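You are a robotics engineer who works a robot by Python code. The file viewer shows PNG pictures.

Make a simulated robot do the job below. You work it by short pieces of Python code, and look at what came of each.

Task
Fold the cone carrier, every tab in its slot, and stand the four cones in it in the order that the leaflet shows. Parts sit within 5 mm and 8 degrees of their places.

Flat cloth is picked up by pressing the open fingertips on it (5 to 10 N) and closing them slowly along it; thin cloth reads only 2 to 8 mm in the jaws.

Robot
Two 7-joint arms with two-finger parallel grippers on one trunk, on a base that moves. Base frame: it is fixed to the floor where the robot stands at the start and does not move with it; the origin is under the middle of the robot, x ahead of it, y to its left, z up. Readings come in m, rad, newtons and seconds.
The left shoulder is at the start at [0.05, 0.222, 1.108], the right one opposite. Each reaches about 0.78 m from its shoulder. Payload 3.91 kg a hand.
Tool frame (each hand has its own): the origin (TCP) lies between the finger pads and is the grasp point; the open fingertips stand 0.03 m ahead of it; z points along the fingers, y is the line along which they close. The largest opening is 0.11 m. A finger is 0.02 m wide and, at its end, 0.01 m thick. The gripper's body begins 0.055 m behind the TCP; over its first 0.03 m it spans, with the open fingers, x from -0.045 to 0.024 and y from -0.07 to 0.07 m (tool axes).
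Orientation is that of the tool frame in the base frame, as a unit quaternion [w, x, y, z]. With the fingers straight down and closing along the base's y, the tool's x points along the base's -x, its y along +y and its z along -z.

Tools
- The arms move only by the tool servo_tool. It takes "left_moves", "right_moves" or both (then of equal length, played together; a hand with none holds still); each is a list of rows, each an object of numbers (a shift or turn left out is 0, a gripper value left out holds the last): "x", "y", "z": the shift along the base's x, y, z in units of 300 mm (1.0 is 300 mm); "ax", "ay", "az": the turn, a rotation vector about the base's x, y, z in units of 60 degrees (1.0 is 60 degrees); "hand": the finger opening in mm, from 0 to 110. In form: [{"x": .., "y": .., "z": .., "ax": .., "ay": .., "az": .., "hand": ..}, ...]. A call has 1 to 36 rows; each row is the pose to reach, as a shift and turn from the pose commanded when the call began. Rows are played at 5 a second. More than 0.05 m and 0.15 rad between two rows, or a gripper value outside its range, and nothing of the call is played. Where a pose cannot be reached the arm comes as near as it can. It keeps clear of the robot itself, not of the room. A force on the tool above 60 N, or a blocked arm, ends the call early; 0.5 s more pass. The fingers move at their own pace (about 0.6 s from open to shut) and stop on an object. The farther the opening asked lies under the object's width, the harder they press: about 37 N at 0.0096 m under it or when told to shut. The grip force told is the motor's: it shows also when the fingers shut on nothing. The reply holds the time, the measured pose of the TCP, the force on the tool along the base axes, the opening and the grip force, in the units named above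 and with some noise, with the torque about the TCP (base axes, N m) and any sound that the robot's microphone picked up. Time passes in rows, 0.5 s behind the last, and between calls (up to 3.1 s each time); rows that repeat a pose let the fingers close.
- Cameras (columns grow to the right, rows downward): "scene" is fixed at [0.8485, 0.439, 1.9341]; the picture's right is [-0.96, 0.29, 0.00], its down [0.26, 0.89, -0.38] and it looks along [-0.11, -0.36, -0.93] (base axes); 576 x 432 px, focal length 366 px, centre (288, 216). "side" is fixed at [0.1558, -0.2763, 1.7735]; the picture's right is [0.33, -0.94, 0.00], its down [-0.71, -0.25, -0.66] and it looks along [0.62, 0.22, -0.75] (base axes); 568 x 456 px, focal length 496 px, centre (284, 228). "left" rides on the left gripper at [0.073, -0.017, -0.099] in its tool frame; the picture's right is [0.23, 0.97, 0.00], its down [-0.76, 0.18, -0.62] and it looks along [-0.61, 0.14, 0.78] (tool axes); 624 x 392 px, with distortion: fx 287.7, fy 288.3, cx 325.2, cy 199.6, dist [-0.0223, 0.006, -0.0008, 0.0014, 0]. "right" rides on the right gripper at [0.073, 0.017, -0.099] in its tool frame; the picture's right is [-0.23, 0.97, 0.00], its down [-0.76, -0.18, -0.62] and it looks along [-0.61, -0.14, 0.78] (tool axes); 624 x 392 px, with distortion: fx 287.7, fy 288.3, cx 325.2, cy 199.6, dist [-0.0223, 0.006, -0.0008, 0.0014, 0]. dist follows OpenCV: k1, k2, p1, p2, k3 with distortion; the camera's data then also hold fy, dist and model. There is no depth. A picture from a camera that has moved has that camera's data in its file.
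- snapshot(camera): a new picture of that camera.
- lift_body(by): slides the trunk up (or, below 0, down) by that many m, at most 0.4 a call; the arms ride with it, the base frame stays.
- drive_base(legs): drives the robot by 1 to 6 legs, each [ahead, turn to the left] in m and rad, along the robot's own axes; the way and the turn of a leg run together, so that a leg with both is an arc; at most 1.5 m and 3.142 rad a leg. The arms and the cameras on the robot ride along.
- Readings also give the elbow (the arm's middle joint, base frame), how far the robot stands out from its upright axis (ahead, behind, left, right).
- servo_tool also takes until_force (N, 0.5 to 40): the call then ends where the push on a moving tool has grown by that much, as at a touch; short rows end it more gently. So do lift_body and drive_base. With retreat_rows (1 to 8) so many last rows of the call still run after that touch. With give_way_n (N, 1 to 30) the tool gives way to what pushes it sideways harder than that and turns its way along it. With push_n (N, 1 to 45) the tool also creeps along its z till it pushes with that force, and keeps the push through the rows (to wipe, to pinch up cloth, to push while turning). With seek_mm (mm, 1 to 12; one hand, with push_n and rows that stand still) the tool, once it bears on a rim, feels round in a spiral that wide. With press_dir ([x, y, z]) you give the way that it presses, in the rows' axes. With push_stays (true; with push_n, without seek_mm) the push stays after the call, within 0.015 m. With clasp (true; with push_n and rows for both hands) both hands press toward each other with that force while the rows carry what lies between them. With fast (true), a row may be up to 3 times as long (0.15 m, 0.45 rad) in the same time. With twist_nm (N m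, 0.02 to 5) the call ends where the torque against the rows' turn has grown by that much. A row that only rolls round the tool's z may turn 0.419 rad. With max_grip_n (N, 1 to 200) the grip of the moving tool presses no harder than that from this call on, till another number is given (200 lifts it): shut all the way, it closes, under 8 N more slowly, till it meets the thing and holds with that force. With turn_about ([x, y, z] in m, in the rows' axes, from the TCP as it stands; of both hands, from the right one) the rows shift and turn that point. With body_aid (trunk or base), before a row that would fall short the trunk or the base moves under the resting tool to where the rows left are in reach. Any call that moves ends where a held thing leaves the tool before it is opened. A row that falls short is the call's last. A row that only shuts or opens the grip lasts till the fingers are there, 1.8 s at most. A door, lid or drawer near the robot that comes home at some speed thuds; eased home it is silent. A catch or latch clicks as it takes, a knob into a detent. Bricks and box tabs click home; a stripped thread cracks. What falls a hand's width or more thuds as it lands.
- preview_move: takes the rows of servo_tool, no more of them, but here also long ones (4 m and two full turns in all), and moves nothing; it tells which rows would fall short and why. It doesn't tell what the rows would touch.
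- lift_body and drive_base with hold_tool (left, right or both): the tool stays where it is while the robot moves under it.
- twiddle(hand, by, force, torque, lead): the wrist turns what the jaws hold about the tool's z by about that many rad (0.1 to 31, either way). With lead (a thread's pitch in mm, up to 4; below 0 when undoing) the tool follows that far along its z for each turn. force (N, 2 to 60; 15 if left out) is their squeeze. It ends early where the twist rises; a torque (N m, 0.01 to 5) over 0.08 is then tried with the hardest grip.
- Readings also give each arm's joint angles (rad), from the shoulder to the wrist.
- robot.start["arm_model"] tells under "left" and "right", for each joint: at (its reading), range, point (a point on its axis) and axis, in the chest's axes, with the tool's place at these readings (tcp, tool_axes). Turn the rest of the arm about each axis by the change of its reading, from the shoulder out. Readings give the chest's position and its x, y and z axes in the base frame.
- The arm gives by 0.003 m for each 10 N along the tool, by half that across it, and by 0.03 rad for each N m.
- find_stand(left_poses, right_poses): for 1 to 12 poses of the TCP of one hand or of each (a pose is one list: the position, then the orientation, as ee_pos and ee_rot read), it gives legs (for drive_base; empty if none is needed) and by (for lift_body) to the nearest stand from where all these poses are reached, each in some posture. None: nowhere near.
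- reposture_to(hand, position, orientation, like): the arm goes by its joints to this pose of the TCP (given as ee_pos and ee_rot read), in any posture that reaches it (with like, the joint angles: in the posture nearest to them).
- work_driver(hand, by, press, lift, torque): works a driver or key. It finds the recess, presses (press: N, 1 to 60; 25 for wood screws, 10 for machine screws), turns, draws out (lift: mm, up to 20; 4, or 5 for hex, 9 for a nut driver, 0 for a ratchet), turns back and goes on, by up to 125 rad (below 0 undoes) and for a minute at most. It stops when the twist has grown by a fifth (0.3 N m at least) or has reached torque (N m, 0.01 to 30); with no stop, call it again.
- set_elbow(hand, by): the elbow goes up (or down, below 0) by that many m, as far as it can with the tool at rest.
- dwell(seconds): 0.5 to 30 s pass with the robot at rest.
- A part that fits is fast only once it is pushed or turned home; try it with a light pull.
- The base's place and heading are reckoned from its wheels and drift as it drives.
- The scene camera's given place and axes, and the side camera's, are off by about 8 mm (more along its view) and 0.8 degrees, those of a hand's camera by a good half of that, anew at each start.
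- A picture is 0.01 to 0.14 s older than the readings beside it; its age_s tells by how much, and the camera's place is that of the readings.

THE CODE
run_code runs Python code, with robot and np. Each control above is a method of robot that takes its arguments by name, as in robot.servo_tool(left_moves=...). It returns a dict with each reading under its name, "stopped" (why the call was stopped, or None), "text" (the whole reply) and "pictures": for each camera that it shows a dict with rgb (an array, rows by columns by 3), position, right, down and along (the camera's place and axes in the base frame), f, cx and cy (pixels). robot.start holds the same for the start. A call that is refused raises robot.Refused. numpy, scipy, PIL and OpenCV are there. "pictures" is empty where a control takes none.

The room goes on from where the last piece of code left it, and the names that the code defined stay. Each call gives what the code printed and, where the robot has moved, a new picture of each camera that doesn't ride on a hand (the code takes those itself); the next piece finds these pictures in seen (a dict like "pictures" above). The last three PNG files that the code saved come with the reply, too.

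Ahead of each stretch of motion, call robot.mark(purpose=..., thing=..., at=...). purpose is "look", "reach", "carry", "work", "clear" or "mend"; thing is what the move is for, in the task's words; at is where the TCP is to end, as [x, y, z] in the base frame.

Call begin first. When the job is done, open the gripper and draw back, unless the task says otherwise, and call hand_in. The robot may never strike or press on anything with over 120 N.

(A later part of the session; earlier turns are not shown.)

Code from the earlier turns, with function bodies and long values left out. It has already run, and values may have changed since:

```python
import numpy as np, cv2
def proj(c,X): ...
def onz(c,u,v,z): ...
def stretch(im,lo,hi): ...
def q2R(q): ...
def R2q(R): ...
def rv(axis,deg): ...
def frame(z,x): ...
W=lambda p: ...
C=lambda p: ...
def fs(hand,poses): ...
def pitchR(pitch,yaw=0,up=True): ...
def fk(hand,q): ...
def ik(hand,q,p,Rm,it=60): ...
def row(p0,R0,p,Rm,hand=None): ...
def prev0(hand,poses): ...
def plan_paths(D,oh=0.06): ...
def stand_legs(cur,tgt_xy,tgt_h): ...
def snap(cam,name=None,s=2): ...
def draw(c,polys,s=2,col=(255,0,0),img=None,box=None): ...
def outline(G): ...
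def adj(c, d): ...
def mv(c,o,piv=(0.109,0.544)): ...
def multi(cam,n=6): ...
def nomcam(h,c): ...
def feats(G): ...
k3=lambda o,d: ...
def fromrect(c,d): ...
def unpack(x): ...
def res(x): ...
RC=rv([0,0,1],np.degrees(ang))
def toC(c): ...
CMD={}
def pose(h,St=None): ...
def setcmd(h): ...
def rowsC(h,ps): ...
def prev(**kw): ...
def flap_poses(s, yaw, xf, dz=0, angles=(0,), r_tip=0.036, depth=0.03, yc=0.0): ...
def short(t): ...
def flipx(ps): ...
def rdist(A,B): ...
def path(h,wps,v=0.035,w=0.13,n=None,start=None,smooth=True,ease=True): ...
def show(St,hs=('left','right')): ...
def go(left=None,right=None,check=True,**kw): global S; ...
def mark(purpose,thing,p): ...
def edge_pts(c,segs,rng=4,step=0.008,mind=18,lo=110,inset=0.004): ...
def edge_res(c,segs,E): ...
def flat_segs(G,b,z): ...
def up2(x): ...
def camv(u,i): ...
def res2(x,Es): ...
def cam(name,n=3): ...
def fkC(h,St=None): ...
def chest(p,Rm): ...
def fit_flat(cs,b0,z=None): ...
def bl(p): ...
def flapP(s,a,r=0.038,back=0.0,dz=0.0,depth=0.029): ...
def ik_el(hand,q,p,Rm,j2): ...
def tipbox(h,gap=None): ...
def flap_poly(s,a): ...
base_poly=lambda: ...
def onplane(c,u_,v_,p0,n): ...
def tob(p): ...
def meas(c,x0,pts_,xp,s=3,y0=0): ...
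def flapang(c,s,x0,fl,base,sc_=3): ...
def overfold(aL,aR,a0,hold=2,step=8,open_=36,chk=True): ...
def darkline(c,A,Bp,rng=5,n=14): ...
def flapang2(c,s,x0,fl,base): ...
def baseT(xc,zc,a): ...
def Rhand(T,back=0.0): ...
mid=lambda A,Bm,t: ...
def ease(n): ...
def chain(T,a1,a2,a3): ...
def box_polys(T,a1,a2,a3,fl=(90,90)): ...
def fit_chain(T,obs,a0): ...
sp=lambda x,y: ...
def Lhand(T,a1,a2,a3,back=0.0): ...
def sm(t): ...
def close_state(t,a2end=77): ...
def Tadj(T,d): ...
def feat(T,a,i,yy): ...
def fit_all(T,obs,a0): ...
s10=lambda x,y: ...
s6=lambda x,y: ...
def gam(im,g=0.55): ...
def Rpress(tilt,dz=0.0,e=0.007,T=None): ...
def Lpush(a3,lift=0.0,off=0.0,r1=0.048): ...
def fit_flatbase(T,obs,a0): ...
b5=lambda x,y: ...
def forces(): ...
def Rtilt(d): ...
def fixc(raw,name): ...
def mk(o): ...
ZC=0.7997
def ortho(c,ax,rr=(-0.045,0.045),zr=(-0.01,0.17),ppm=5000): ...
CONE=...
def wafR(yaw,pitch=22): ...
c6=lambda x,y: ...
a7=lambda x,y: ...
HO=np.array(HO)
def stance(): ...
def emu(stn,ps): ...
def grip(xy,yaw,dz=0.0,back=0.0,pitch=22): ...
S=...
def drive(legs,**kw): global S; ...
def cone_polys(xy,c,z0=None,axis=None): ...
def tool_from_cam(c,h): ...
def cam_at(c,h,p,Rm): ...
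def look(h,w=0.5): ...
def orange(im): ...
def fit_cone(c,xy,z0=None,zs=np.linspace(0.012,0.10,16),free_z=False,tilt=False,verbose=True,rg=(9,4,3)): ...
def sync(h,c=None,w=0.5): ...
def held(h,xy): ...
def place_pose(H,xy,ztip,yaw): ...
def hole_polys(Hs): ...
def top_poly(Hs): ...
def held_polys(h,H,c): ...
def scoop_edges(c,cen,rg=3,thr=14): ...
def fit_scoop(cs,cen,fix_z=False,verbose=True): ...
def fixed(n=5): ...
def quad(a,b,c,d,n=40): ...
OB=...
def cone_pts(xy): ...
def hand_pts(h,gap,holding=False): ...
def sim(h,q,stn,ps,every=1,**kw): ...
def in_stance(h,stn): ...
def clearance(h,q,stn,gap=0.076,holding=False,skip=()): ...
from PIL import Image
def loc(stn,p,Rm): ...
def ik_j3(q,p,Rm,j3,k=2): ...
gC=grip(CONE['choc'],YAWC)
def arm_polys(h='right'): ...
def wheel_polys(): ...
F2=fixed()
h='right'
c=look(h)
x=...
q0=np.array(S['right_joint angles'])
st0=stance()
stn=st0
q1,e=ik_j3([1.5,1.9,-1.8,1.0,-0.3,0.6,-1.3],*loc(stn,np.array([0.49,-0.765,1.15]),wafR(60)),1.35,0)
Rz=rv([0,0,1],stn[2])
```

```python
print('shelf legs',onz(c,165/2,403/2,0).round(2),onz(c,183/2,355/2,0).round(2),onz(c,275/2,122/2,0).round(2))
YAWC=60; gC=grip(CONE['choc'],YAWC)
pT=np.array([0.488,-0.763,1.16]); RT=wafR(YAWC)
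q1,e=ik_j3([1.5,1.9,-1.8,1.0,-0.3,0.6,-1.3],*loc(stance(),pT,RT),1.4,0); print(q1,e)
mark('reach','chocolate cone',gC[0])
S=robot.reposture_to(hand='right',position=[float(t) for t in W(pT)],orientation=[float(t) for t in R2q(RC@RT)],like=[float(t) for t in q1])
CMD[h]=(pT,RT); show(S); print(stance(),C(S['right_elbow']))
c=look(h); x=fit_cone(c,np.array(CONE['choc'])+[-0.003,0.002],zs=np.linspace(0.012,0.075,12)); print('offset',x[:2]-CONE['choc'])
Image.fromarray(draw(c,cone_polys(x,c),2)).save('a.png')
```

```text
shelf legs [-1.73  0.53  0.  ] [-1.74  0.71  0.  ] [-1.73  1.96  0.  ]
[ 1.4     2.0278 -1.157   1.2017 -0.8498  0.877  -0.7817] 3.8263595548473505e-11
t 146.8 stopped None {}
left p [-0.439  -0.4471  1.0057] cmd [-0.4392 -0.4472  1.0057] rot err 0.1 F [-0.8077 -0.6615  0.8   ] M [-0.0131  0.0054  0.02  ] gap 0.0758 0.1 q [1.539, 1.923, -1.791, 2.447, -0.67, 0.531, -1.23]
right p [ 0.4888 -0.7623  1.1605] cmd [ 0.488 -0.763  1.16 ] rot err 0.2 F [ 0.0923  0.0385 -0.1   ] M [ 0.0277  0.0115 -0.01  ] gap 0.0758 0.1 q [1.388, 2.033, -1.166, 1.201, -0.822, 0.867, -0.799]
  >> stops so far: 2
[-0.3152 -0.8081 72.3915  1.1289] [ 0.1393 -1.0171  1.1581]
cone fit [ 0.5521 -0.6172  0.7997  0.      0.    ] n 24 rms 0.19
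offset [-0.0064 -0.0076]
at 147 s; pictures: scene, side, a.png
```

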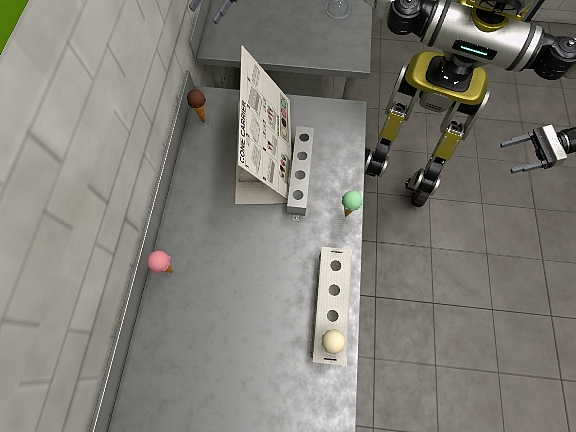

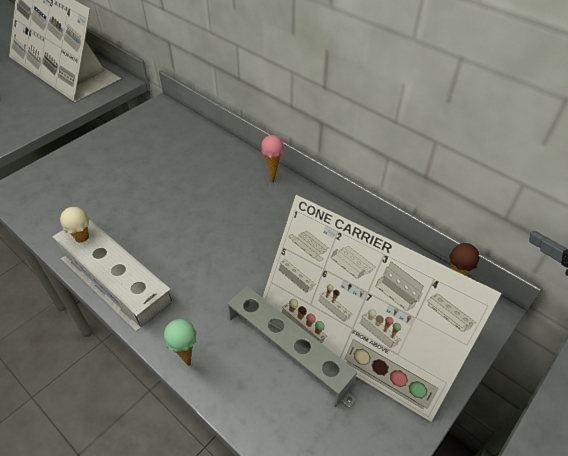

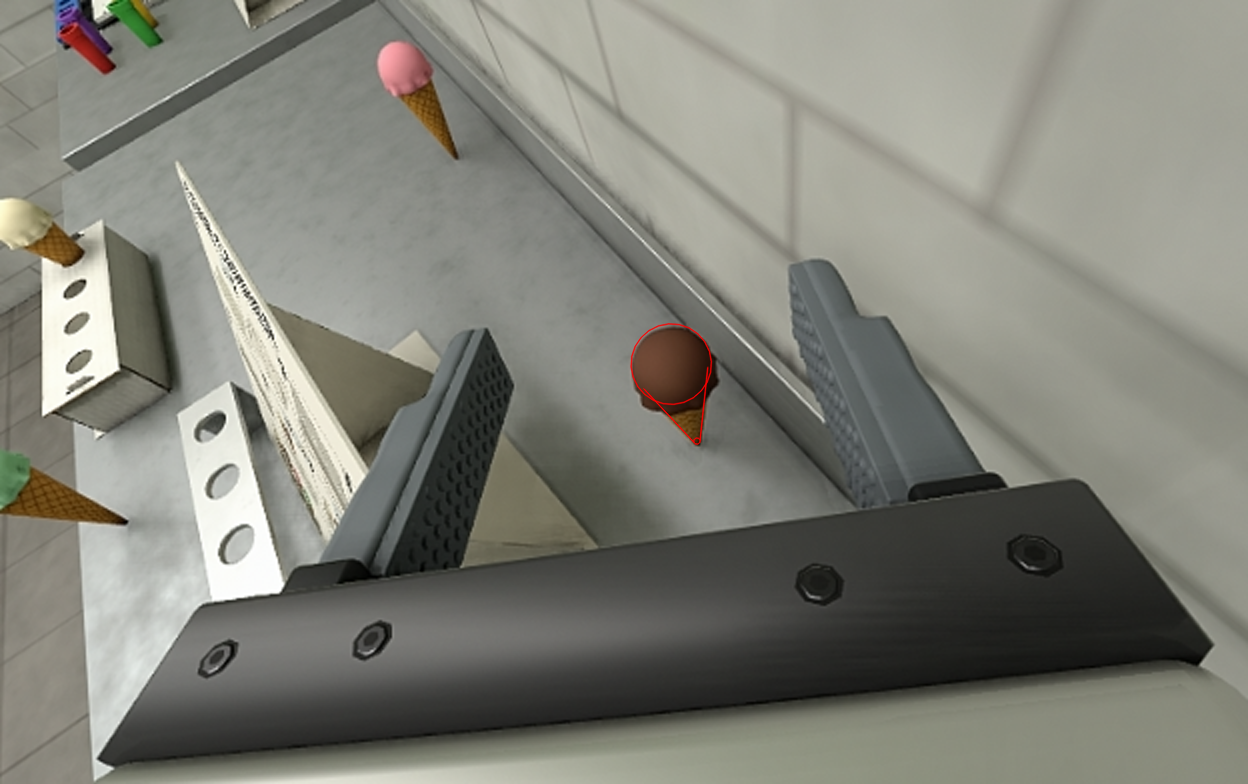

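```python
xC=x[:2].copy(); OFF=np.r_[xC-CONE['choc'],0]
LF=[np.array(p)+OFF for p in ((0.3515,-0.302,1.064),(0.404,-0.717,1.0655),(0.257,-0.736,0.805),(0.205,-0.322,0.805),(0.3515,-0.302,1.064))]
WL=[[np.array([0.62,y,z])+OFF for y in (-0.76,0.5)] for z in (ZC,0.879)]
im=draw(c,[LF]+WL,2)
for p in proj(c,OB['leaf'][::7]+OFF): cv2.circle(im,(int(p[0]*2),int(p[1]*2)),1,(0,0,255),-1)
Image.fromarray(im).save('a.png')
pre=grip(xC,YAWC,back=0.055); gC=grip(xC,YAWC); print(pre[0],gC[0])
for zc in (1.129,1.09,1.06):
    stn=np.r_[stance()[:3],zc]; st_t=stn-np.r_[OFF[:2],0,0]
    p0=pT+[0,0,zc-1.129]
    ps=path(h,[(np.array([0.494,-0.745,1.0]),RT,72),pre+(72,),gC+(68,)],start=(p0,RT))
    print(zc,short(prev(right=emu(stn,ps))))
    sim(h,S['right_joint angles'],st_t,[(p-OFF,R_) for p,R_,_ in ps],2,gap=0.072,skip=('choc',))
```

```text
[ 0.5205 -0.6718  0.9162] [ 0.546  -0.6276  0.8956]
1.129 every row is in reach
0 [ 0.495 -0.755  1.141] q [ 1.43  2.04 -1.24  1.22 -0.8   0.83 -0.83] e 0.000 el [ 0.14 -1.01  1.15] hand-wall 77 upper-glass 81 hand-leaf 82
2 [ 0.496 -0.75   1.072] q [ 1.58  2.05 -1.52  1.26 -0.71  0.71 -0.98] e 0.000 el [ 0.14 -1.02  1.13] hand-leaf 45 upper-glass 66 hand-wall 74
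4 [ 0.5   -0.74   1.011] q [ 1.73  2.02 -1.78  1.23 -0.59  0.62 -1.15] e 0.000 el [ 0.15 -1.01  1.11] hand-leaf 30 upper-glass 66 hand-wall 69
6 [ 0.509 -0.711  0.956] q [ 1.93  1.93 -2.09  1.14 -0.43  0.54 -1.34] e 0.000 el [ 0.17 -0.98  1.09] hand-leaf 30 hand-wall 58 wrist-leaf 68
8 [ 0.529 -0.66   0.914] q [ 2.23  1.71 -2.57  0.93  0.13  0.51 -1.71] e 0.041 el [ 0.2  -0.92  1.1 ] hand-leaf 21 hand-wall 31 wrist-leaf 49
10 [ 0.552 -0.62   0.896] q [ 2.02  1.58 -2.57  0.9   0.63  0.54 -1.98] e 0.069 el [ 0.21 -0.9   1.12] hand-wall 25 hand-leaf 27 fore-leaf 40
1.09 every row is in reach
0 [ 0.495 -0.755  1.103] q [ 1.42  2.04 -1.24  1.22 -0.8   0.83 -0.83] e 0.000 el [ 0.14 -1.01  1.11] hand-leaf 55 upper-glass 63 fore-glass 75
2 [ 0.497 -0.747  1.037] q [ 1.56  2.04 -1.51  1.25 -0.71  0.71 -0.97] e 0.000 el [ 0.14 -1.01  1.09] hand-leaf 36 upper-glass 56 fore-glass 68
4 [ 0.503 -0.729  0.98 ] q [ 1.69  1.99 -1.75  1.22 -0.6   0.61 -1.12] e 0.000 el [ 0.15 -1.    1.07] hand-leaf 38 hand-wall 65 upper-glass 68
6 [ 0.519 -0.684  0.931] q [ 1.87  1.84 -2.06  1.1  -0.39  0.52 -1.32] e 0.000 el [ 0.18 -0.96  1.06] hand-leaf 16 hand-wall 48 wrist-leaf 54
8 [ 0.544 -0.634  0.9  ] q [ 1.86  1.55 -2.45  0.84  0.37  0.54 -1.75] e 0.000 el [ 0.21 -0.89  1.08] hand-leaf 14 hand-wall 23 wrist-leaf 37
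9 [ 0.552 -0.62   0.896] q [ 1.62  1.45 -2.32  0.72  0.52  0.59 -1.79] e 0.000 el [ 0.21 -0.86  1.08] hand-wall 14 hand-leaf 22 fore-leaf 32
1.06 every row is in reach
0 [ 0.495 -0.755  1.073] q [ 1.42  2.04 -1.24  1.22 -0.8   0.83 -0.83] e 0.000 el [ 0.14 -1.01  1.08] hand-leaf 46 upper-glass 56 fore-glass 68
2 [ 0.499 -0.741  1.009] q [ 1.55  2.02 -1.49  1.25 -0.72  0.7  -0.96] e 0.000 el [ 0.15 -1.01  1.06] hand-leaf 31 upper-glass 58 hand-wall 70
4 [ 0.51  -0.709  0.955] q [ 1.67  1.93 -1.73  1.2  -0.6   0.59 -1.1 ] e 0.000 el [ 0.16 -0.99  1.05] hand-leaf 28 hand-wall 58 wrist-leaf 67
6 [ 0.529 -0.66   0.913] q [ 1.79  1.76 -2.01  1.04 -0.34  0.51 -1.31] e 0.000 el [ 0.19 -0.94  1.04] hand-leaf 11 hand-wall 38 wrist-leaf 40
8 [ 0.552 -0.62   0.896] q [ 1.67  1.52 -2.14  0.79  0.14  0.55 -1.57] e 0.000 el [ 0.21 -0.88  1.05] hand-wall 14 hand-leaf 22 wrist-leaf 38
at 147 s; pictures: scene, side, a.png
```

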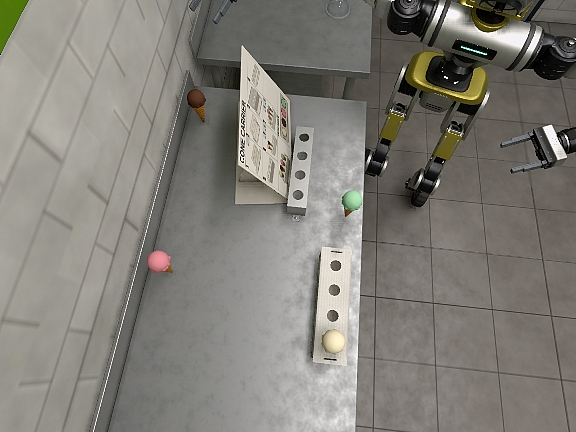

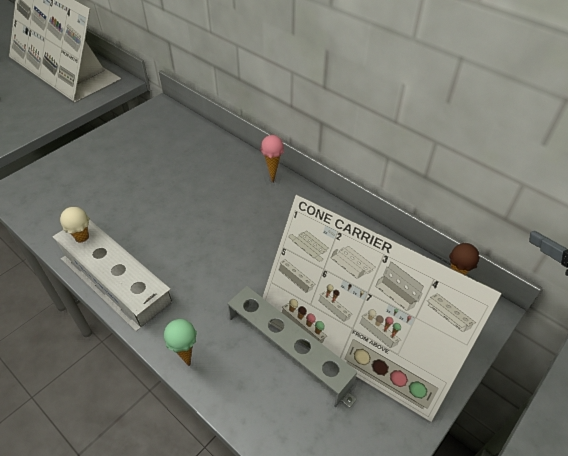

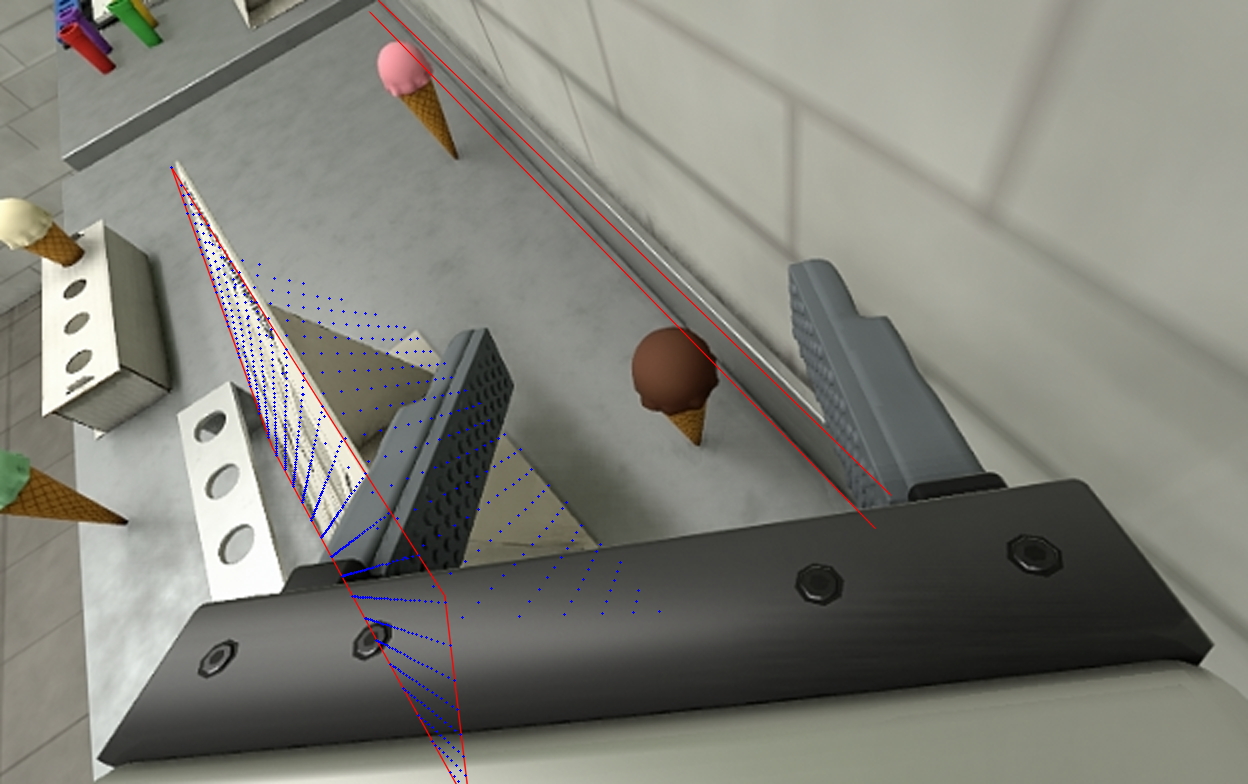

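```python
pre=grip(xC,YAWC,back=0.055,dz=0.004); pre=(pre[0]+[0.002,0,0],pre[1])
ps=path(h,[(np.array([0.512,-0.735,1.02]),RT,72),pre+(72,)],v=0.028)
st_t=stance()-np.r_[OFF[:2],0,0]
sim(h,S['right_joint angles'],st_t,[(p-OFF,R_) for p,R_,_ in ps],2,gap=0.072)
mark('reach','chocolate cone',gC[0])
go(right=ps); print(stance(),C(S['right_elbow']))
c=look(h); x=fit_cone(c,xC); print(x[:2]-xC)
print(clearance(h,S['right_joint angles'],stance()-np.r_[OFF[:2],0,0],gap=0.072))
Image.fromarray(draw(c,cone_polys(x,c)+WL+[LF],2)).save('a.png')
```

```text
0 [ 0.497 -0.755  1.147] q [ 1.41  2.03 -1.21  1.2  -0.81  0.85 -0.83] e 0.000 el [ 0.15 -1.01  1.15] hand-wall 75 upper-glass 85 hand-leaf 87
2 [ 0.507 -0.748  1.094] q [ 1.52  2.   -1.43  1.18 -0.73  0.76 -0.95] e 0.000 el [ 0.15 -1.01  1.14] hand-leaf 56 hand-wall 64 upper-glass 80
4 [ 0.515 -0.735  1.044] q [ 1.63  1.96 -1.64  1.15 -0.62  0.68 -1.09] e 0.000 el [ 0.16 -1.    1.12] hand-leaf 41 hand-wall 54 wrist-leaf 81
6 [ 0.521 -0.718  0.997] q [ 1.76  1.9  -1.87  1.09 -0.47  0.61 -1.26] e 0.000 el [ 0.17 -0.98  1.11] hand-leaf 37 hand-wall 47 wrist-leaf 70
8 [ 0.526 -0.69   0.952] q [ 1.91  1.81 -2.18  1.02 -0.21  0.54 -1.47] e 0.000 el [ 0.18 -0.95  1.1 ] hand-leaf 30 hand-choc 35 hand-wall 42
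10 [ 0.529 -0.664  0.92 ] q [ 2.    1.68 -2.5   0.94  0.24  0.52 -1.76] e 0.000 el [ 0.2  -0.92  1.11] hand-leaf 13 hand-choc 15 hand-wall 38
t 149.5 stopped None {}
right p [ 0.5224 -0.6714  0.9218] cmd [ 0.5225 -0.6718  0.9202] rot err 0.2 F [ 0.1 -0.5  0.2] M [0.0238 0.0208 0.01  ] gap 0.0724 0.1 q [2.21, 1.733, -2.583, 0.949, 0.016, 0.51, -1.642]
  >> right joints allow a turn about the tool's z of: [4.887, -1.396]
  >> stops so far: 2
[-0.3147 -0.8091 72.3835  1.1275] [ 0.1876 -0.9371  1.0924]
cone fit [ 0.552  -0.6197  0.7997  0.      0.    ] n 32 rms 0.37
[-0.     -0.0025]
('hand-leaf 12 hand-choc 16 hand-wall 39', array([ 0.1941, -0.9297,  1.0914]))
at 150 s; pictures: scene, side, a.png
```

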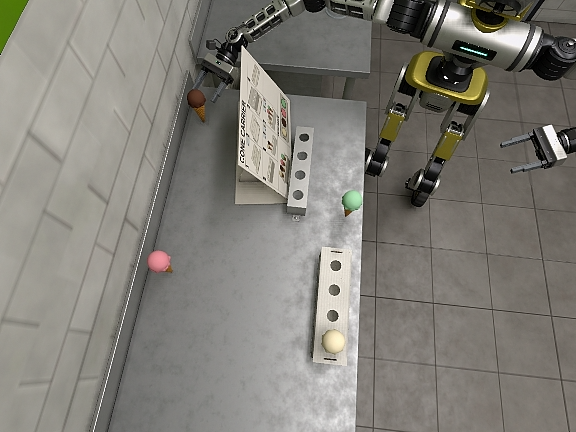

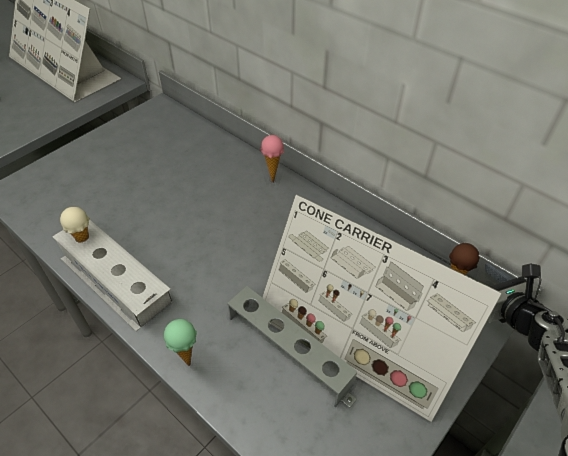

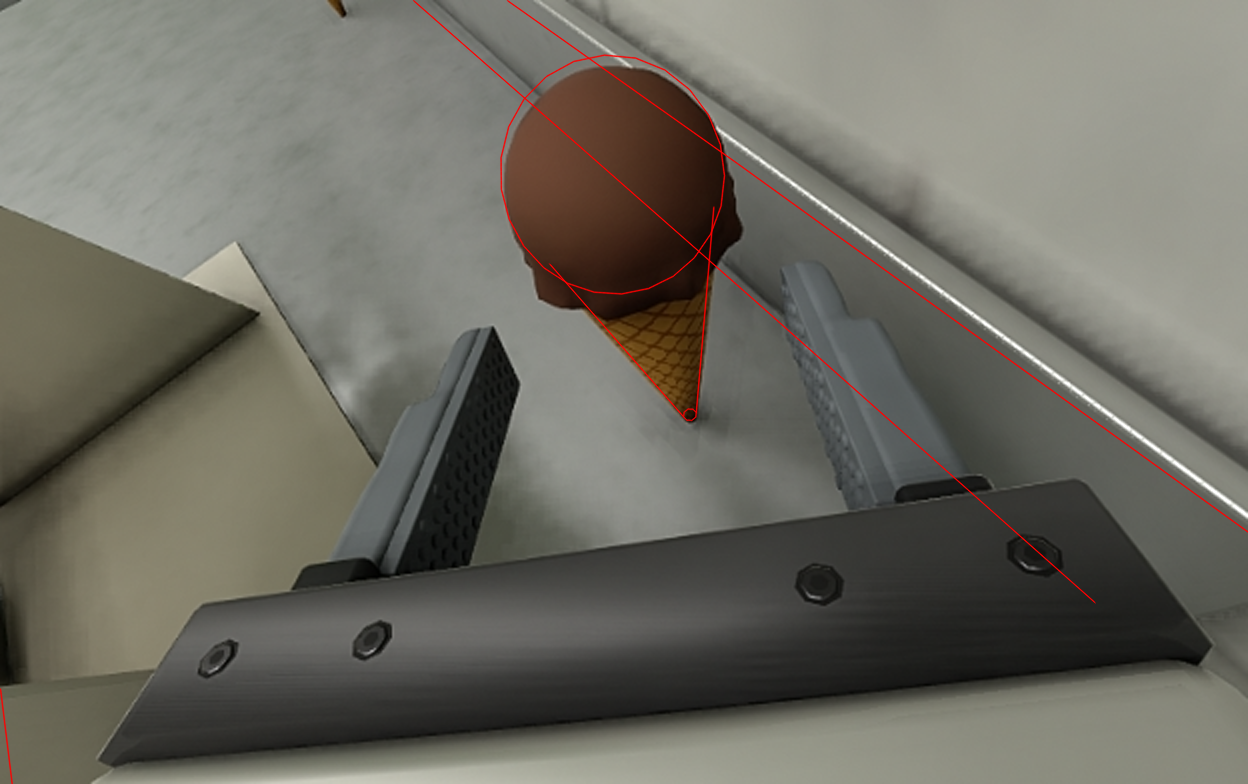

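```python
xC=x[:2].copy(); gC=grip(xC,YAWC)
a=grip(xC,YAWC,back=0.035)
ps=path(h,[a+(70,),gC+(68,)],n=7)
print(prev(right=ps))
mark('reach','chocolate cone',gC[0])
go(right=ps,until_force=4); print(stance(),C(S['right_elbow']))
c=look(h); x=fit_cone(c,xC,zs=np.linspace(0.03,0.095,14)); 
g2=grip(x[:2],YAWC); print('err in tool axes',CMD[h][1].T@(g2[0]-CMD[h][0]))
print(clearance(h,S['right_joint angles'],stance()-np.r_[OFF[:2],0,0],gap=0.068))
Image.fromarray(draw(c,cone_polys(x,c),2)).save('a.png')
```

```text
every row is in reach
t 152.3 stopped None {}
right p [ 0.5452 -0.63    0.8938] cmd [ 0.546  -0.6301  0.8956] rot err 0.3 F [-0.5 -0.1  0.5] M [ 0.0015  0.0223 -0.01  ] gap 0.0684 0.0 q [1.429, 1.335, -2.463, 0.602, 0.951, 0.707, -1.958]
  >> right joints allow a turn about the tool's z of: [4.887, -1.047]
  >> stops so far: 2
[-0.3149 -0.8078 72.3915  1.1271] [ 0.2098 -0.8419  1.1029]
cone fit [ 0.5521 -0.6195  0.7997  0.      0.    ] n 24 rms 0.63
err in tool axes [0.0006 0.0003 0.0001]
('hand-choc 10 hand-wall 16 hand-leaf 21', array([ 0.2154, -0.8314,  1.1001]))
at 152 s; pictures: scene, side, a.png
```

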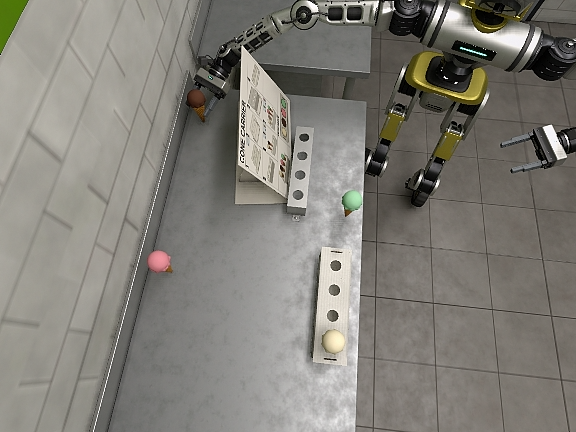

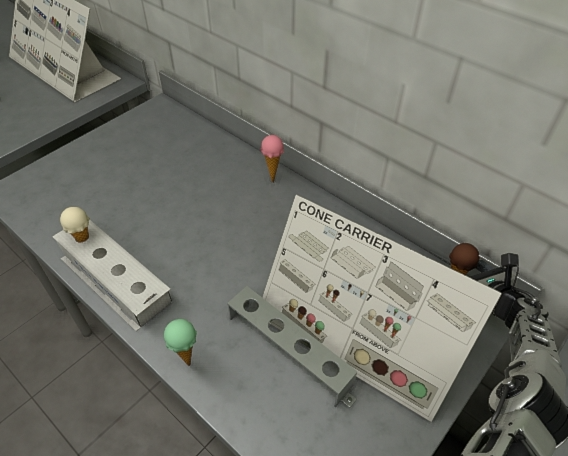

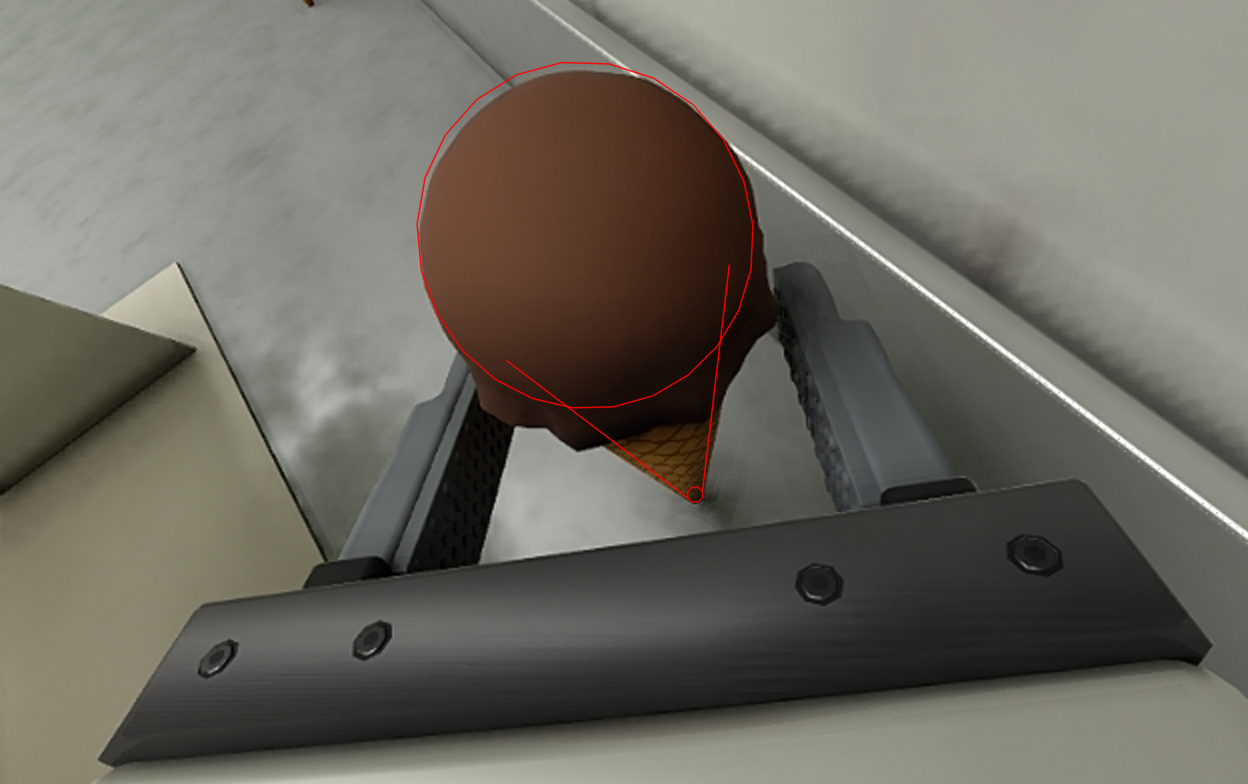

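```python
xC=x[:2].copy(); gv=(CMD[h][0]+CMD[h][1]@[0,0.0003,0],CMD[h][1])
mark('reach','chocolate cone',gv[0])
go(right=[gv+(62,),gv+(0,)],max_grip_n=7)
H=held(h,xC); print(H)
c=look(h,0.0); Image.fromarray(draw(c,held_polys(h,H,c),2)).save('a.png')
ps=path(h,[(gv[0]+[-0.002,-0.003,0.04],RT),(np.array([0.535,-0.66,1.06]),RT),(np.array([0.51,-0.645,1.20]),wafR(63)),(np.array([0.42,-0.52,1.225]),wafR(74)),(np.array([0.28,-0.36,1.22]),wafR(87))],v=0.03,w=0.10)
print(len(ps),prev(right=ps))
sim(h,S['right_joint angles'],stance()-np.r_[OFF[:2],0,0],[(p-OFF,R_) for p,R_,_ in ps],2,gap=0.045,holding=True,skip=('choc',))
```

```text
t 154.6 stopped None {}
right p [ 0.5463 -0.6306  0.8928] cmd [ 0.5459 -0.6302  0.895 ] rot err 0.2 F [ 0.9769 -0.7847  0.3   ] M [-0.0315 -0.0023 -0.01  ] gap 0.0436 9.2 q [1.417, 1.33, -2.461, 0.59, 0.956, 0.714, -1.951]
  >> right joints allow a turn about the tool's z of: [4.887, -1.047]
  >> stops so far: 2
(array([-0.0837,  0.    ,  0.0473]), array([ 0.9264,  0.0005, -0.3765]))
24 every row is in reach
0 [ 0.552 -0.623  0.91 ] q [ 1.47  1.41 -2.32  0.67  0.73  0.64 -1.9 ] e 0.000 el [ 0.21 -0.85  1.11] hand-leaf 25 hand-wall 27 fore-leaf 30
2 [ 0.548 -0.632  0.968] q [ 1.7   1.59 -2.1   0.85  0.02  0.53 -1.51] e 0.000 el [ 0.21 -0.9   1.12] hand-wall 31 hand-leaf 39 fore-leaf 39
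4 [ 0.545 -0.648  1.026] q [ 1.65  1.69 -1.76  0.95 -0.52  0.59 -1.13] e 0.000 el [ 0.2  -0.93  1.12] hand-leaf 34 hand-wall 37 wrist-leaf 41
6 [ 0.539 -0.652  1.086] q [ 1.6   1.72 -1.47  0.99 -0.85  0.71 -0.87] e 0.000 el [ 0.19 -0.93  1.13] hand-leaf 38 hand-wall 43 wrist-leaf 60
8 [ 0.53  -0.647  1.155] q [ 1.62  1.67 -1.19  0.96 -1.15  0.91 -0.69] e 0.000 el [ 0.2  -0.92  1.13] hand-wall 54 hand-leaf 92 wrist-wall 103
10 [ 0.517 -0.638  1.2  ] q [ 1.68  1.6  -1.04  0.96 -1.35  1.06 -0.59] e 0.000 el [ 0.2  -0.9   1.14] hand-wall 69 wrist-wall 115 hand-leaf 130
12 [ 0.49  -0.605  1.214] q [ 1.68  1.57 -1.01  1.02 -1.37  1.08 -0.54] e 0.000 el [ 0.21 -0.89  1.14] hand-wall 91 hand-leaf 118 wrist-wall 135
14 [ 0.452 -0.547  1.223] q [ 1.67  1.5  -1.02  1.13 -1.4   1.06 -0.43] e 0.000 el [ 0.21 -0.88  1.14] hand-leaf 96 hand-wall 125 fore-leaf 149
16 [ 0.414 -0.497  1.225] q [ 1.65  1.44 -1.03  1.21 -1.43  1.02 -0.34] e 0.000 el [ 0.21 -0.86  1.14] hand-leaf 76 fore-leaf 147 wrist-leaf 157
18 [ 0.376 -0.451  1.225] q [ 1.65  1.37 -1.05  1.26 -1.46  0.99 -0.27] e 0.000 el [ 0.22 -0.83  1.14] hand-leaf 65 fore-leaf 150 wrist-leaf 159
20 [ 0.337 -0.407  1.224] q [ 1.65  1.28 -1.06  1.29 -1.5   0.96 -0.2 ] e 0.000 el [ 0.22 -0.81  1.14] hand-leaf 68 fore-leaf 154 upper-leaf 161
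22 [ 0.297 -0.363  1.221] q [ 1.65  1.18 -1.09  1.3  -1.54  0.93 -0.15] e 0.000 el [ 0.21 -0.78  1.15] hand-leaf 85 upper-leaf 154 fore-leaf 160
23 [ 0.286 -0.352  1.22 ] q [ 1.65  1.15 -1.09  1.3  -1.54  0.93 -0.14] e 0.000 el [ 0.21 -0.77  1.15] hand-leaf 91 upper-leaf 153 fore-leaf 161
at 155 s; pictures: scene, side, a.png
```

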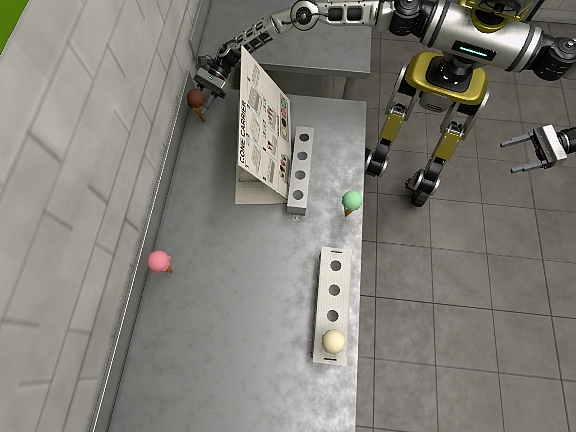

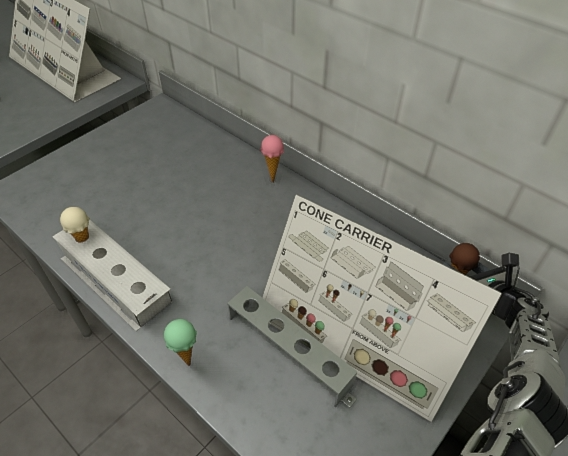

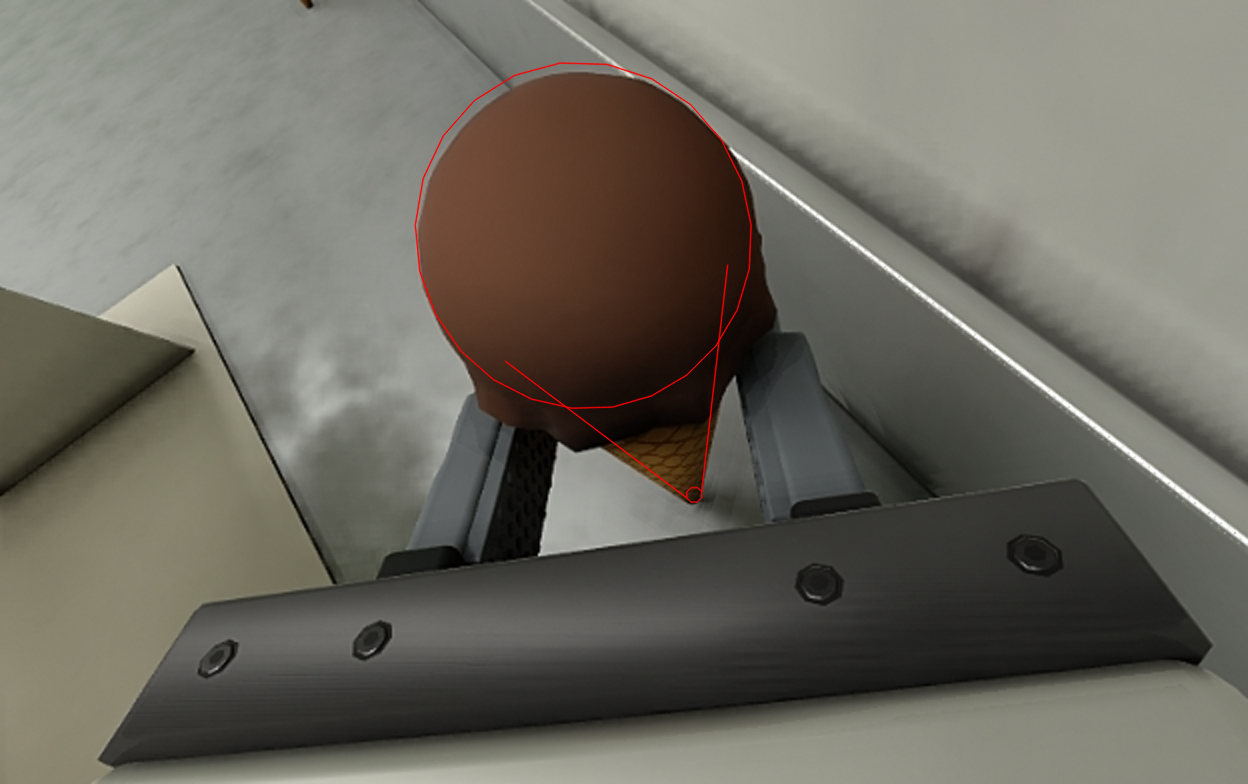

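```python
for stn in ((-0.69,-0.12,45,1.127),(-0.64,-0.07,35,1.127),(-0.62,-0.03,25,1.127),(-0.58,0.0,25,1.127)):
    print('stance',stn)
    for i in (1,2):
        for j3 in (-1.4,-1.78,-2.1):
            p,Rm=place_pose(H,HO[i][:2],ZC+0.001,58)
            q,e=ik_j3([1.5,1.0,-1.8,1.0,-0.3,0.6,-1.3],*loc(stn,p,Rm),j3,2)
            c_,el=clearance('right',q,stn,gap=0.066,skip=('box',))
            print(' hole',i+1,q.round(2),'e%.4f'%e,el.round(2),c_)
```

```text
stance (-0.69, -0.12, 45, 1.127)
 hole 2 [ 1.08  1.12 -1.4   1.27 -0.9   0.1  -0.82] e0.0000 [-0.22 -0.33  1.06] hand-van 20 wrist-top 93 fore-mint 99
 hole 2 [ 1.33  1.12 -1.78  1.27  0.66  0.08 -2.24] e0.0000 [-0.21 -0.32  1.09] hand-van 20 wrist-top 93 fore-mint 102
 hole 2 [ 1.54  1.08 -2.1   1.27 -1.86 -0.17  0.42] e0.0000 [-0.21 -0.31  1.11] hand-van 20 wrist-top 93 fore-mint 105
 hole 3 [ 1.02  1.29 -1.4   1.34 -0.1   0.17 -1.61] e0.0000 [-0.24 -0.38  1.08] fore-mint 51 wrist-mint 51 hand-van 79
 hole 3 [ 1.31  1.29 -1.78  1.34  0.47  0.18 -2.08] e0.0000 [-0.23 -0.37  1.1 ] fore-mint 51 wrist-mint 51 hand-van 79
 hole 3 [ 1.54  1.27 -2.1   1.34  0.85  0.23 -2.37] e0.0000 [-0.23 -0.36  1.11] fore-mint 51 wrist-mint 51 hand-van 79
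stance (-0.64, -0.07, 35, 1.127)
 hole 2 [ 1.08  1.06 -1.4   1.44 -1.66  0.1  -0.12] e0.0000 [-0.21 -0.34  1.05] hand-van 20 wrist-top 93 fore-mint 94
 hole 2 [ 1.34  1.05 -1.78  1.44 -1.46 -0.03 -0.17] e0.0000 [-0.2  -0.34  1.09] hand-van 20 wrist-top 93 fore-mint 97
 hole 2 [ 1.55  1.01 -2.1   1.44 -1.47 -0.15 -0.03] e0.0000 [-0.19 -0.32  1.11] hand-van 20 wrist-top 93 fore-mint 101
 hole 3 [ 1.03  1.23 -1.4   1.49 -0.44  0.13 -1.33] e0.0000 [-0.23 -0.39  1.07] fore-mint 51 wrist-mint 51 hand-van 79
 hole 3 [ 1.32  1.23 -1.78  1.49  0.44  0.13 -2.12] e0.0000 [-0.22 -0.38  1.09] fore-mint 51 wrist-mint 51 hand-van 79
 hole 3 [ 1.56  1.2  -2.1   1.49 -2.17 -0.19  0.59] e0.0000 [-0.21 -0.37  1.12] fore-mint 51 wrist-mint 51 hand-van 79
stance (-0.62, -0.03, 25, 1.127)
 hole 2 [ 1.11  0.91 -1.4   1.4   1.77 -0.16 -3.61] e0.0000 [-0.22 -0.34  1.04] hand-van 20 wrist-top 93 fore-mint 97
 hole 2 [ 1.35  0.91 -1.78  1.4   0.13  0.05 -1.79] e0.0000 [-0.21 -0.33  1.08] hand-van 20 wrist-top 93 fore-mint 100
 hole 2 [ 1.55  0.86 -2.1   1.4  -1.78 -0.16  0.28] e0.0000 [-0.2  -0.32  1.11] hand-van 20 wrist-top 93 fore-mint 104
 hole 3 [ 1.07  1.08 -1.4   1.45 -0.68  0.21 -1.16] e0.0000 [-0.25 -0.38  1.06] fore-mint 51 wrist-mint 51 hand-van 79
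 hole 3 [ 1.34  1.08 -1.78  1.45  0.11  0.17 -1.82] e0.0000 [-0.24 -0.38  1.09] fore-mint 51 wrist-mint 51 hand-van 79
 hole 3 [ 1.55  1.04 -2.1   1.45  0.77  0.22 -2.36] e0.0000 [-0.23 -0.36  1.11] fore-mint 51 wrist-mint 51 hand-van 79
stance (-0.58, 0.0, 25, 1.127)
 hole 2 [ 1.05  1.06 -1.4   1.63 -1.85  0.12  0.01] e0.0000 [-0.21 -0.35  1.05] hand-van 20 fore-mint 93 wrist-top 93
 hole 2 [ 1.33  1.06 -1.78  1.63 -0.78 -0.04 -0.93] e0.0000 [-0.19 -0.34  1.08] hand-van 20 wrist-top 93 fore-mint 95
 hole 2 [ 1.56  1.02 -2.1   1.63 -1.33 -0.16 -0.26] e0.0000 [-0.18 -0.33  1.12] hand-van 20 wrist-top 93 fore-mint 99
 hole 3 [ 1.01  1.24 -1.4   1.64 -0.53  0.15 -1.3 ] e0.0000 [-0.23 -0.39  1.07] fore-mint 51 wrist-mint 51 hand-van 79
 hole 3 [ 1.31  1.24 -1.78  1.64 -2.85 -0.13  1.1 ] e0.0000 [-0.22 -0.38  1.09] fore-mint 51 wrist-mint 51 hand-van 79
 hole 3 [ 1.56  1.2  -2.1   1.64 -2.27 -0.19  0.6 ] e0.0000 [-0.21 -0.37  1.12] fore-mint 51 wrist-mint 51 hand-van 79
at 155 s; pictures: none, as the robot has not moved
```

```python
A_=(-0.60,0.11,5,1.127)
for i in (1,2,3):
    for j3 in (-1.4,-1.78,-2.1):
        p,Rm=place_pose(H,HO[i][:2],ZC+0.001,58)
        q,e=ik_j3([1.5,0.7,-1.8,1.0,-0.3,0.6,-1.3],*loc(A_,p,Rm),j3,2)
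        c_,el=clearance('right',q,A_,gap=0.066,skip=('box',)+(('mint',) if i==3 else ()))
        print(' hole',i+1,q.round(2),'e%.4f'%e,el.round(2),c_)
p,Rm=place_pose(H,HO[1][:2],1.035,58); pe,Re=emu(A_,[(p,Rm)])[0]; print(pe,np.degrees(np.arctan2(Re[1,2],Re[0,2])))
ps=path(h,[(gv[0]+[-0.002,-0.003,0.04],RT),(np.array([0.535,-0.66,1.06]),RT),(np.array([0.51,-0.645,1.20]),wafR(63)),(np.array([0.42,-0.51,1.225]),wafR(75)),(np.array([0.26,-0.33,1.21]),wafR(95)),(pe,Re)],v=0.034,w=0.10)
print(len(ps),prev(right=ps))
sim(h,S['right_joint angles'],stance()-np.r_[OFF[:2],0,0],[(p-OFF,R_) for p,R_,_ in ps],2,gap=0.045,holding=True,skip=('choc',))
```

```text
hole 2 [ 1.16  0.68 -1.4   1.15 -0.71  0.46 -1.25] e0.0000 [-0.29 -0.26  1.03] hand-van 20 wrist-top 93 wrist-van 110
 hole 2 [ 1.36  0.67 -1.78  1.15 -0.13  0.39 -1.62] e0.0000 [-0.28 -0.26  1.07] hand-van 20 wrist-top 93 wrist-van 110
 hole 2 [ 1.53  0.62 -2.1   1.15  0.43  0.42 -1.98] e0.0000 [-0.27 -0.24  1.11] hand-van 20 wrist-top 93 wrist-van 110
 hole 3 [ 1.16  0.79 -1.4   1.1  -0.54  0.6  -1.43] e0.0000 [-0.31 -0.29  1.04] fore-mint 51 wrist-mint 51 hand-van 79
 hole 3 [ 1.36  0.79 -1.78  1.1  -0.09  0.55 -1.69] e0.0000 [-0.3  -0.28  1.08] fore-mint 51 wrist-mint 51 hand-van 79
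 hole 3 [ 1.52  0.74 -2.1   1.1   0.32  0.57 -1.93] e0.0000 [-0.28 -0.27  1.11] fore-mint 51 wrist-mint 51 hand-van 79
 hole 4 [ 1.16  0.86 -1.4   0.97 -0.42  0.78 -1.57] e0.0000 [-0.32 -0.3   1.05] wrist-top 93 hand-rack 116 fore-top 120
 hole 4 [ 1.35  0.85 -1.78  0.97 -0.06  0.75 -1.74] e0.0000 [-0.31 -0.3   1.08] wrist-top 93 hand-rack 116 fore-top 120
 hole 4 [ 1.5   0.81 -2.1   0.97  0.27  0.76 -1.9 ] e0.0000 [-0.3  -0.29  1.1 ] wrist-top 93 hand-rack 116 fore-top 120
[ 0.0125 -0.2405  1.1304] 125.37570410271543
31 every row is in reach
0 [ 0.552 -0.624  0.912] q [ 1.49  1.41 -2.32  0.68  0.71  0.64 -1.89] e 0.000 el [ 0.21 -0.85  1.11] hand-leaf 26 hand-wall 27 fore-leaf 30
2 [ 0.548 -0.634  0.977] q [ 1.73  1.61 -2.07  0.87 -0.09  0.54 -1.44] e 0.000 el [ 0.2  -0.9   1.12] hand-wall 32 fore-leaf 40 wrist-leaf 40
4 [ 0.543 -0.651  1.041] q [ 1.65  1.71 -1.69  0.97 -0.62  0.62 -1.05] e 0.000 el [ 0.2  -0.93  1.12] hand-leaf 25 hand-wall 38 wrist-leaf 43
6 [ 0.536 -0.651  1.113] q [ 1.61  1.71 -1.37  0.98 -0.98  0.79 -0.79] e 0.000 el [ 0.2  -0.93  1.13] hand-wall 47 hand-leaf 59 wrist-leaf 77
8 [ 0.524 -0.643  1.184] q [ 1.67  1.62 -1.1   0.95 -1.28  1.01 -0.63] e 0.000 el [ 0.2  -0.91  1.14] hand-wall 61 wrist-wall 109 hand-leaf 117
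10 [ 0.503 -0.622  1.209] q [ 1.7   1.58 -1.03  0.98 -1.36  1.09 -0.58] e 0.000 el [ 0.21 -0.9   1.14] hand-wall 80 wrist-wall 124 hand-leaf 126
12 [ 0.466 -0.562  1.221] q [ 1.69  1.51 -1.03  1.07 -1.38  1.07 -0.48] e 0.000 el [ 0.21 -0.88  1.14] hand-leaf 105 hand-wall 112 fore-leaf 148
14 [ 0.424 -0.499  1.225] q [ 1.67  1.42 -1.04  1.15 -1.41  1.04 -0.39] e 0.000 el [ 0.21 -0.85  1.14] hand-leaf 82 fore-leaf 145 hand-wall 149
16 [ 0.384 -0.445  1.223] q [ 1.66  1.33 -1.05  1.18 -1.41  1.01 -0.36] e 0.000 el [ 0.22 -0.82  1.14] hand-leaf 65 fore-leaf 145 wrist-leaf 156
18 [ 0.341 -0.39   1.219] q [ 1.65  1.21 -1.07  1.17 -1.41  0.98 -0.35] e 0.000 el [ 0.21 -0.79  1.15] hand-leaf 62 fore-leaf 149 wrist-leaf 156
20 [ 0.295 -0.343  1.214] q [ 1.64  1.1  -1.08  1.16 -1.41  0.95 -0.35] e 0.000 el [ 0.21 -0.76  1.15] hand-leaf 80 upper-leaf 153 fore-leaf 155
22 [ 0.245 -0.31   1.207] q [ 1.62  1.02 -1.09  1.18 -1.38  0.93 -0.36] e 0.000 el [ 0.2  -0.73  1.14] hand-leaf 117 upper-leaf 154 fore-leaf 161
24 [ 0.191 -0.282  1.193] q [ 1.59  0.94 -1.09  1.2  -1.34  0.91 -0.4 ] e 0.000 el [ 0.2  -0.71  1.14] hand-leaf 145 upper-leaf 156 fore-leaf 167
26 [ 0.132 -0.258  1.174] q [ 1.54  0.86 -1.09  1.22 -1.3   0.89 -0.45] e 0.000 el [ 0.18 -0.69  1.13] upper-leaf 158 hand-mint 158 hand-leaf 166
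28 [ 0.069 -0.241  1.15 ] q [ 1.5   0.77 -1.1   1.26 -1.27  0.85 -0.49] e 0.000 el [ 0.17 -0.66  1.12] hand-mint 117 upper-leaf 161 fore-leaf 173
30 [ 0.019 -0.233  1.13 ] q [ 1.46  0.7  -1.11  1.28 -1.26  0.83 -0.52] e 0.000 el [ 0.16 -0.65  1.11] hand-mint 99 upper-leaf 164 fore-leaf 176
at 155 s; pictures: scene, side
```

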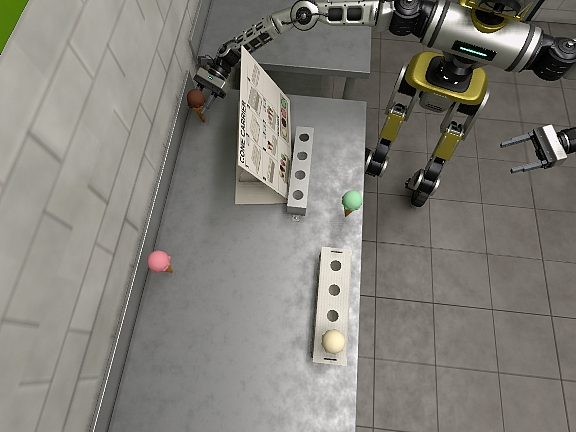

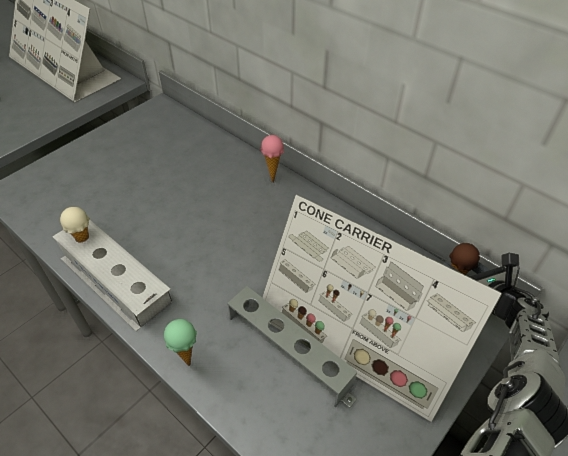

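```python
ps=path(h,[(gv[0]+[-0.001,-0.002,0.04],RT),(np.array([0.540,-0.652,1.07]),RT),(np.array([0.515,-0.64,1.20]),wafR(63)),(np.array([0.42,-0.51,1.228]),wafR(75)),(np.array([0.26,-0.34,1.21]),wafR(95)),(pe,Re)],v=0.032,w=0.10)
mark('carry','chocolate cone',place_pose(H,HO[1][:2],ZC+0.001,58)[0])
go(right=ps); print(len(ps),stance(),C(S['right_elbow']))
c=look(h,0.0); Image.fromarray(draw(c,held_polys(h,H,c),2)).save('a.png')
```

```text
t 161.4 stopped None {}
right p [ 0.0133 -0.2438  1.1296] cmd [ 0.0125 -0.2405  1.1304] rot err 0.3 F [-0.0077  0.5385 -0.4   ] M [-0.0354  0.0069  0.    ] gap 0.043 9.1 q [1.583, 0.749, -1.342, 1.297, -1.077, 0.717, -0.585]
  >> right joints allow a turn about the tool's z of: [4.538, -2.443]
  >> stops so far: 2
32 [-0.3148 -0.8076 72.3835  1.1274] [ 0.161  -0.6641  1.1354]
at 161 s; pictures: scene, side, a.png
```

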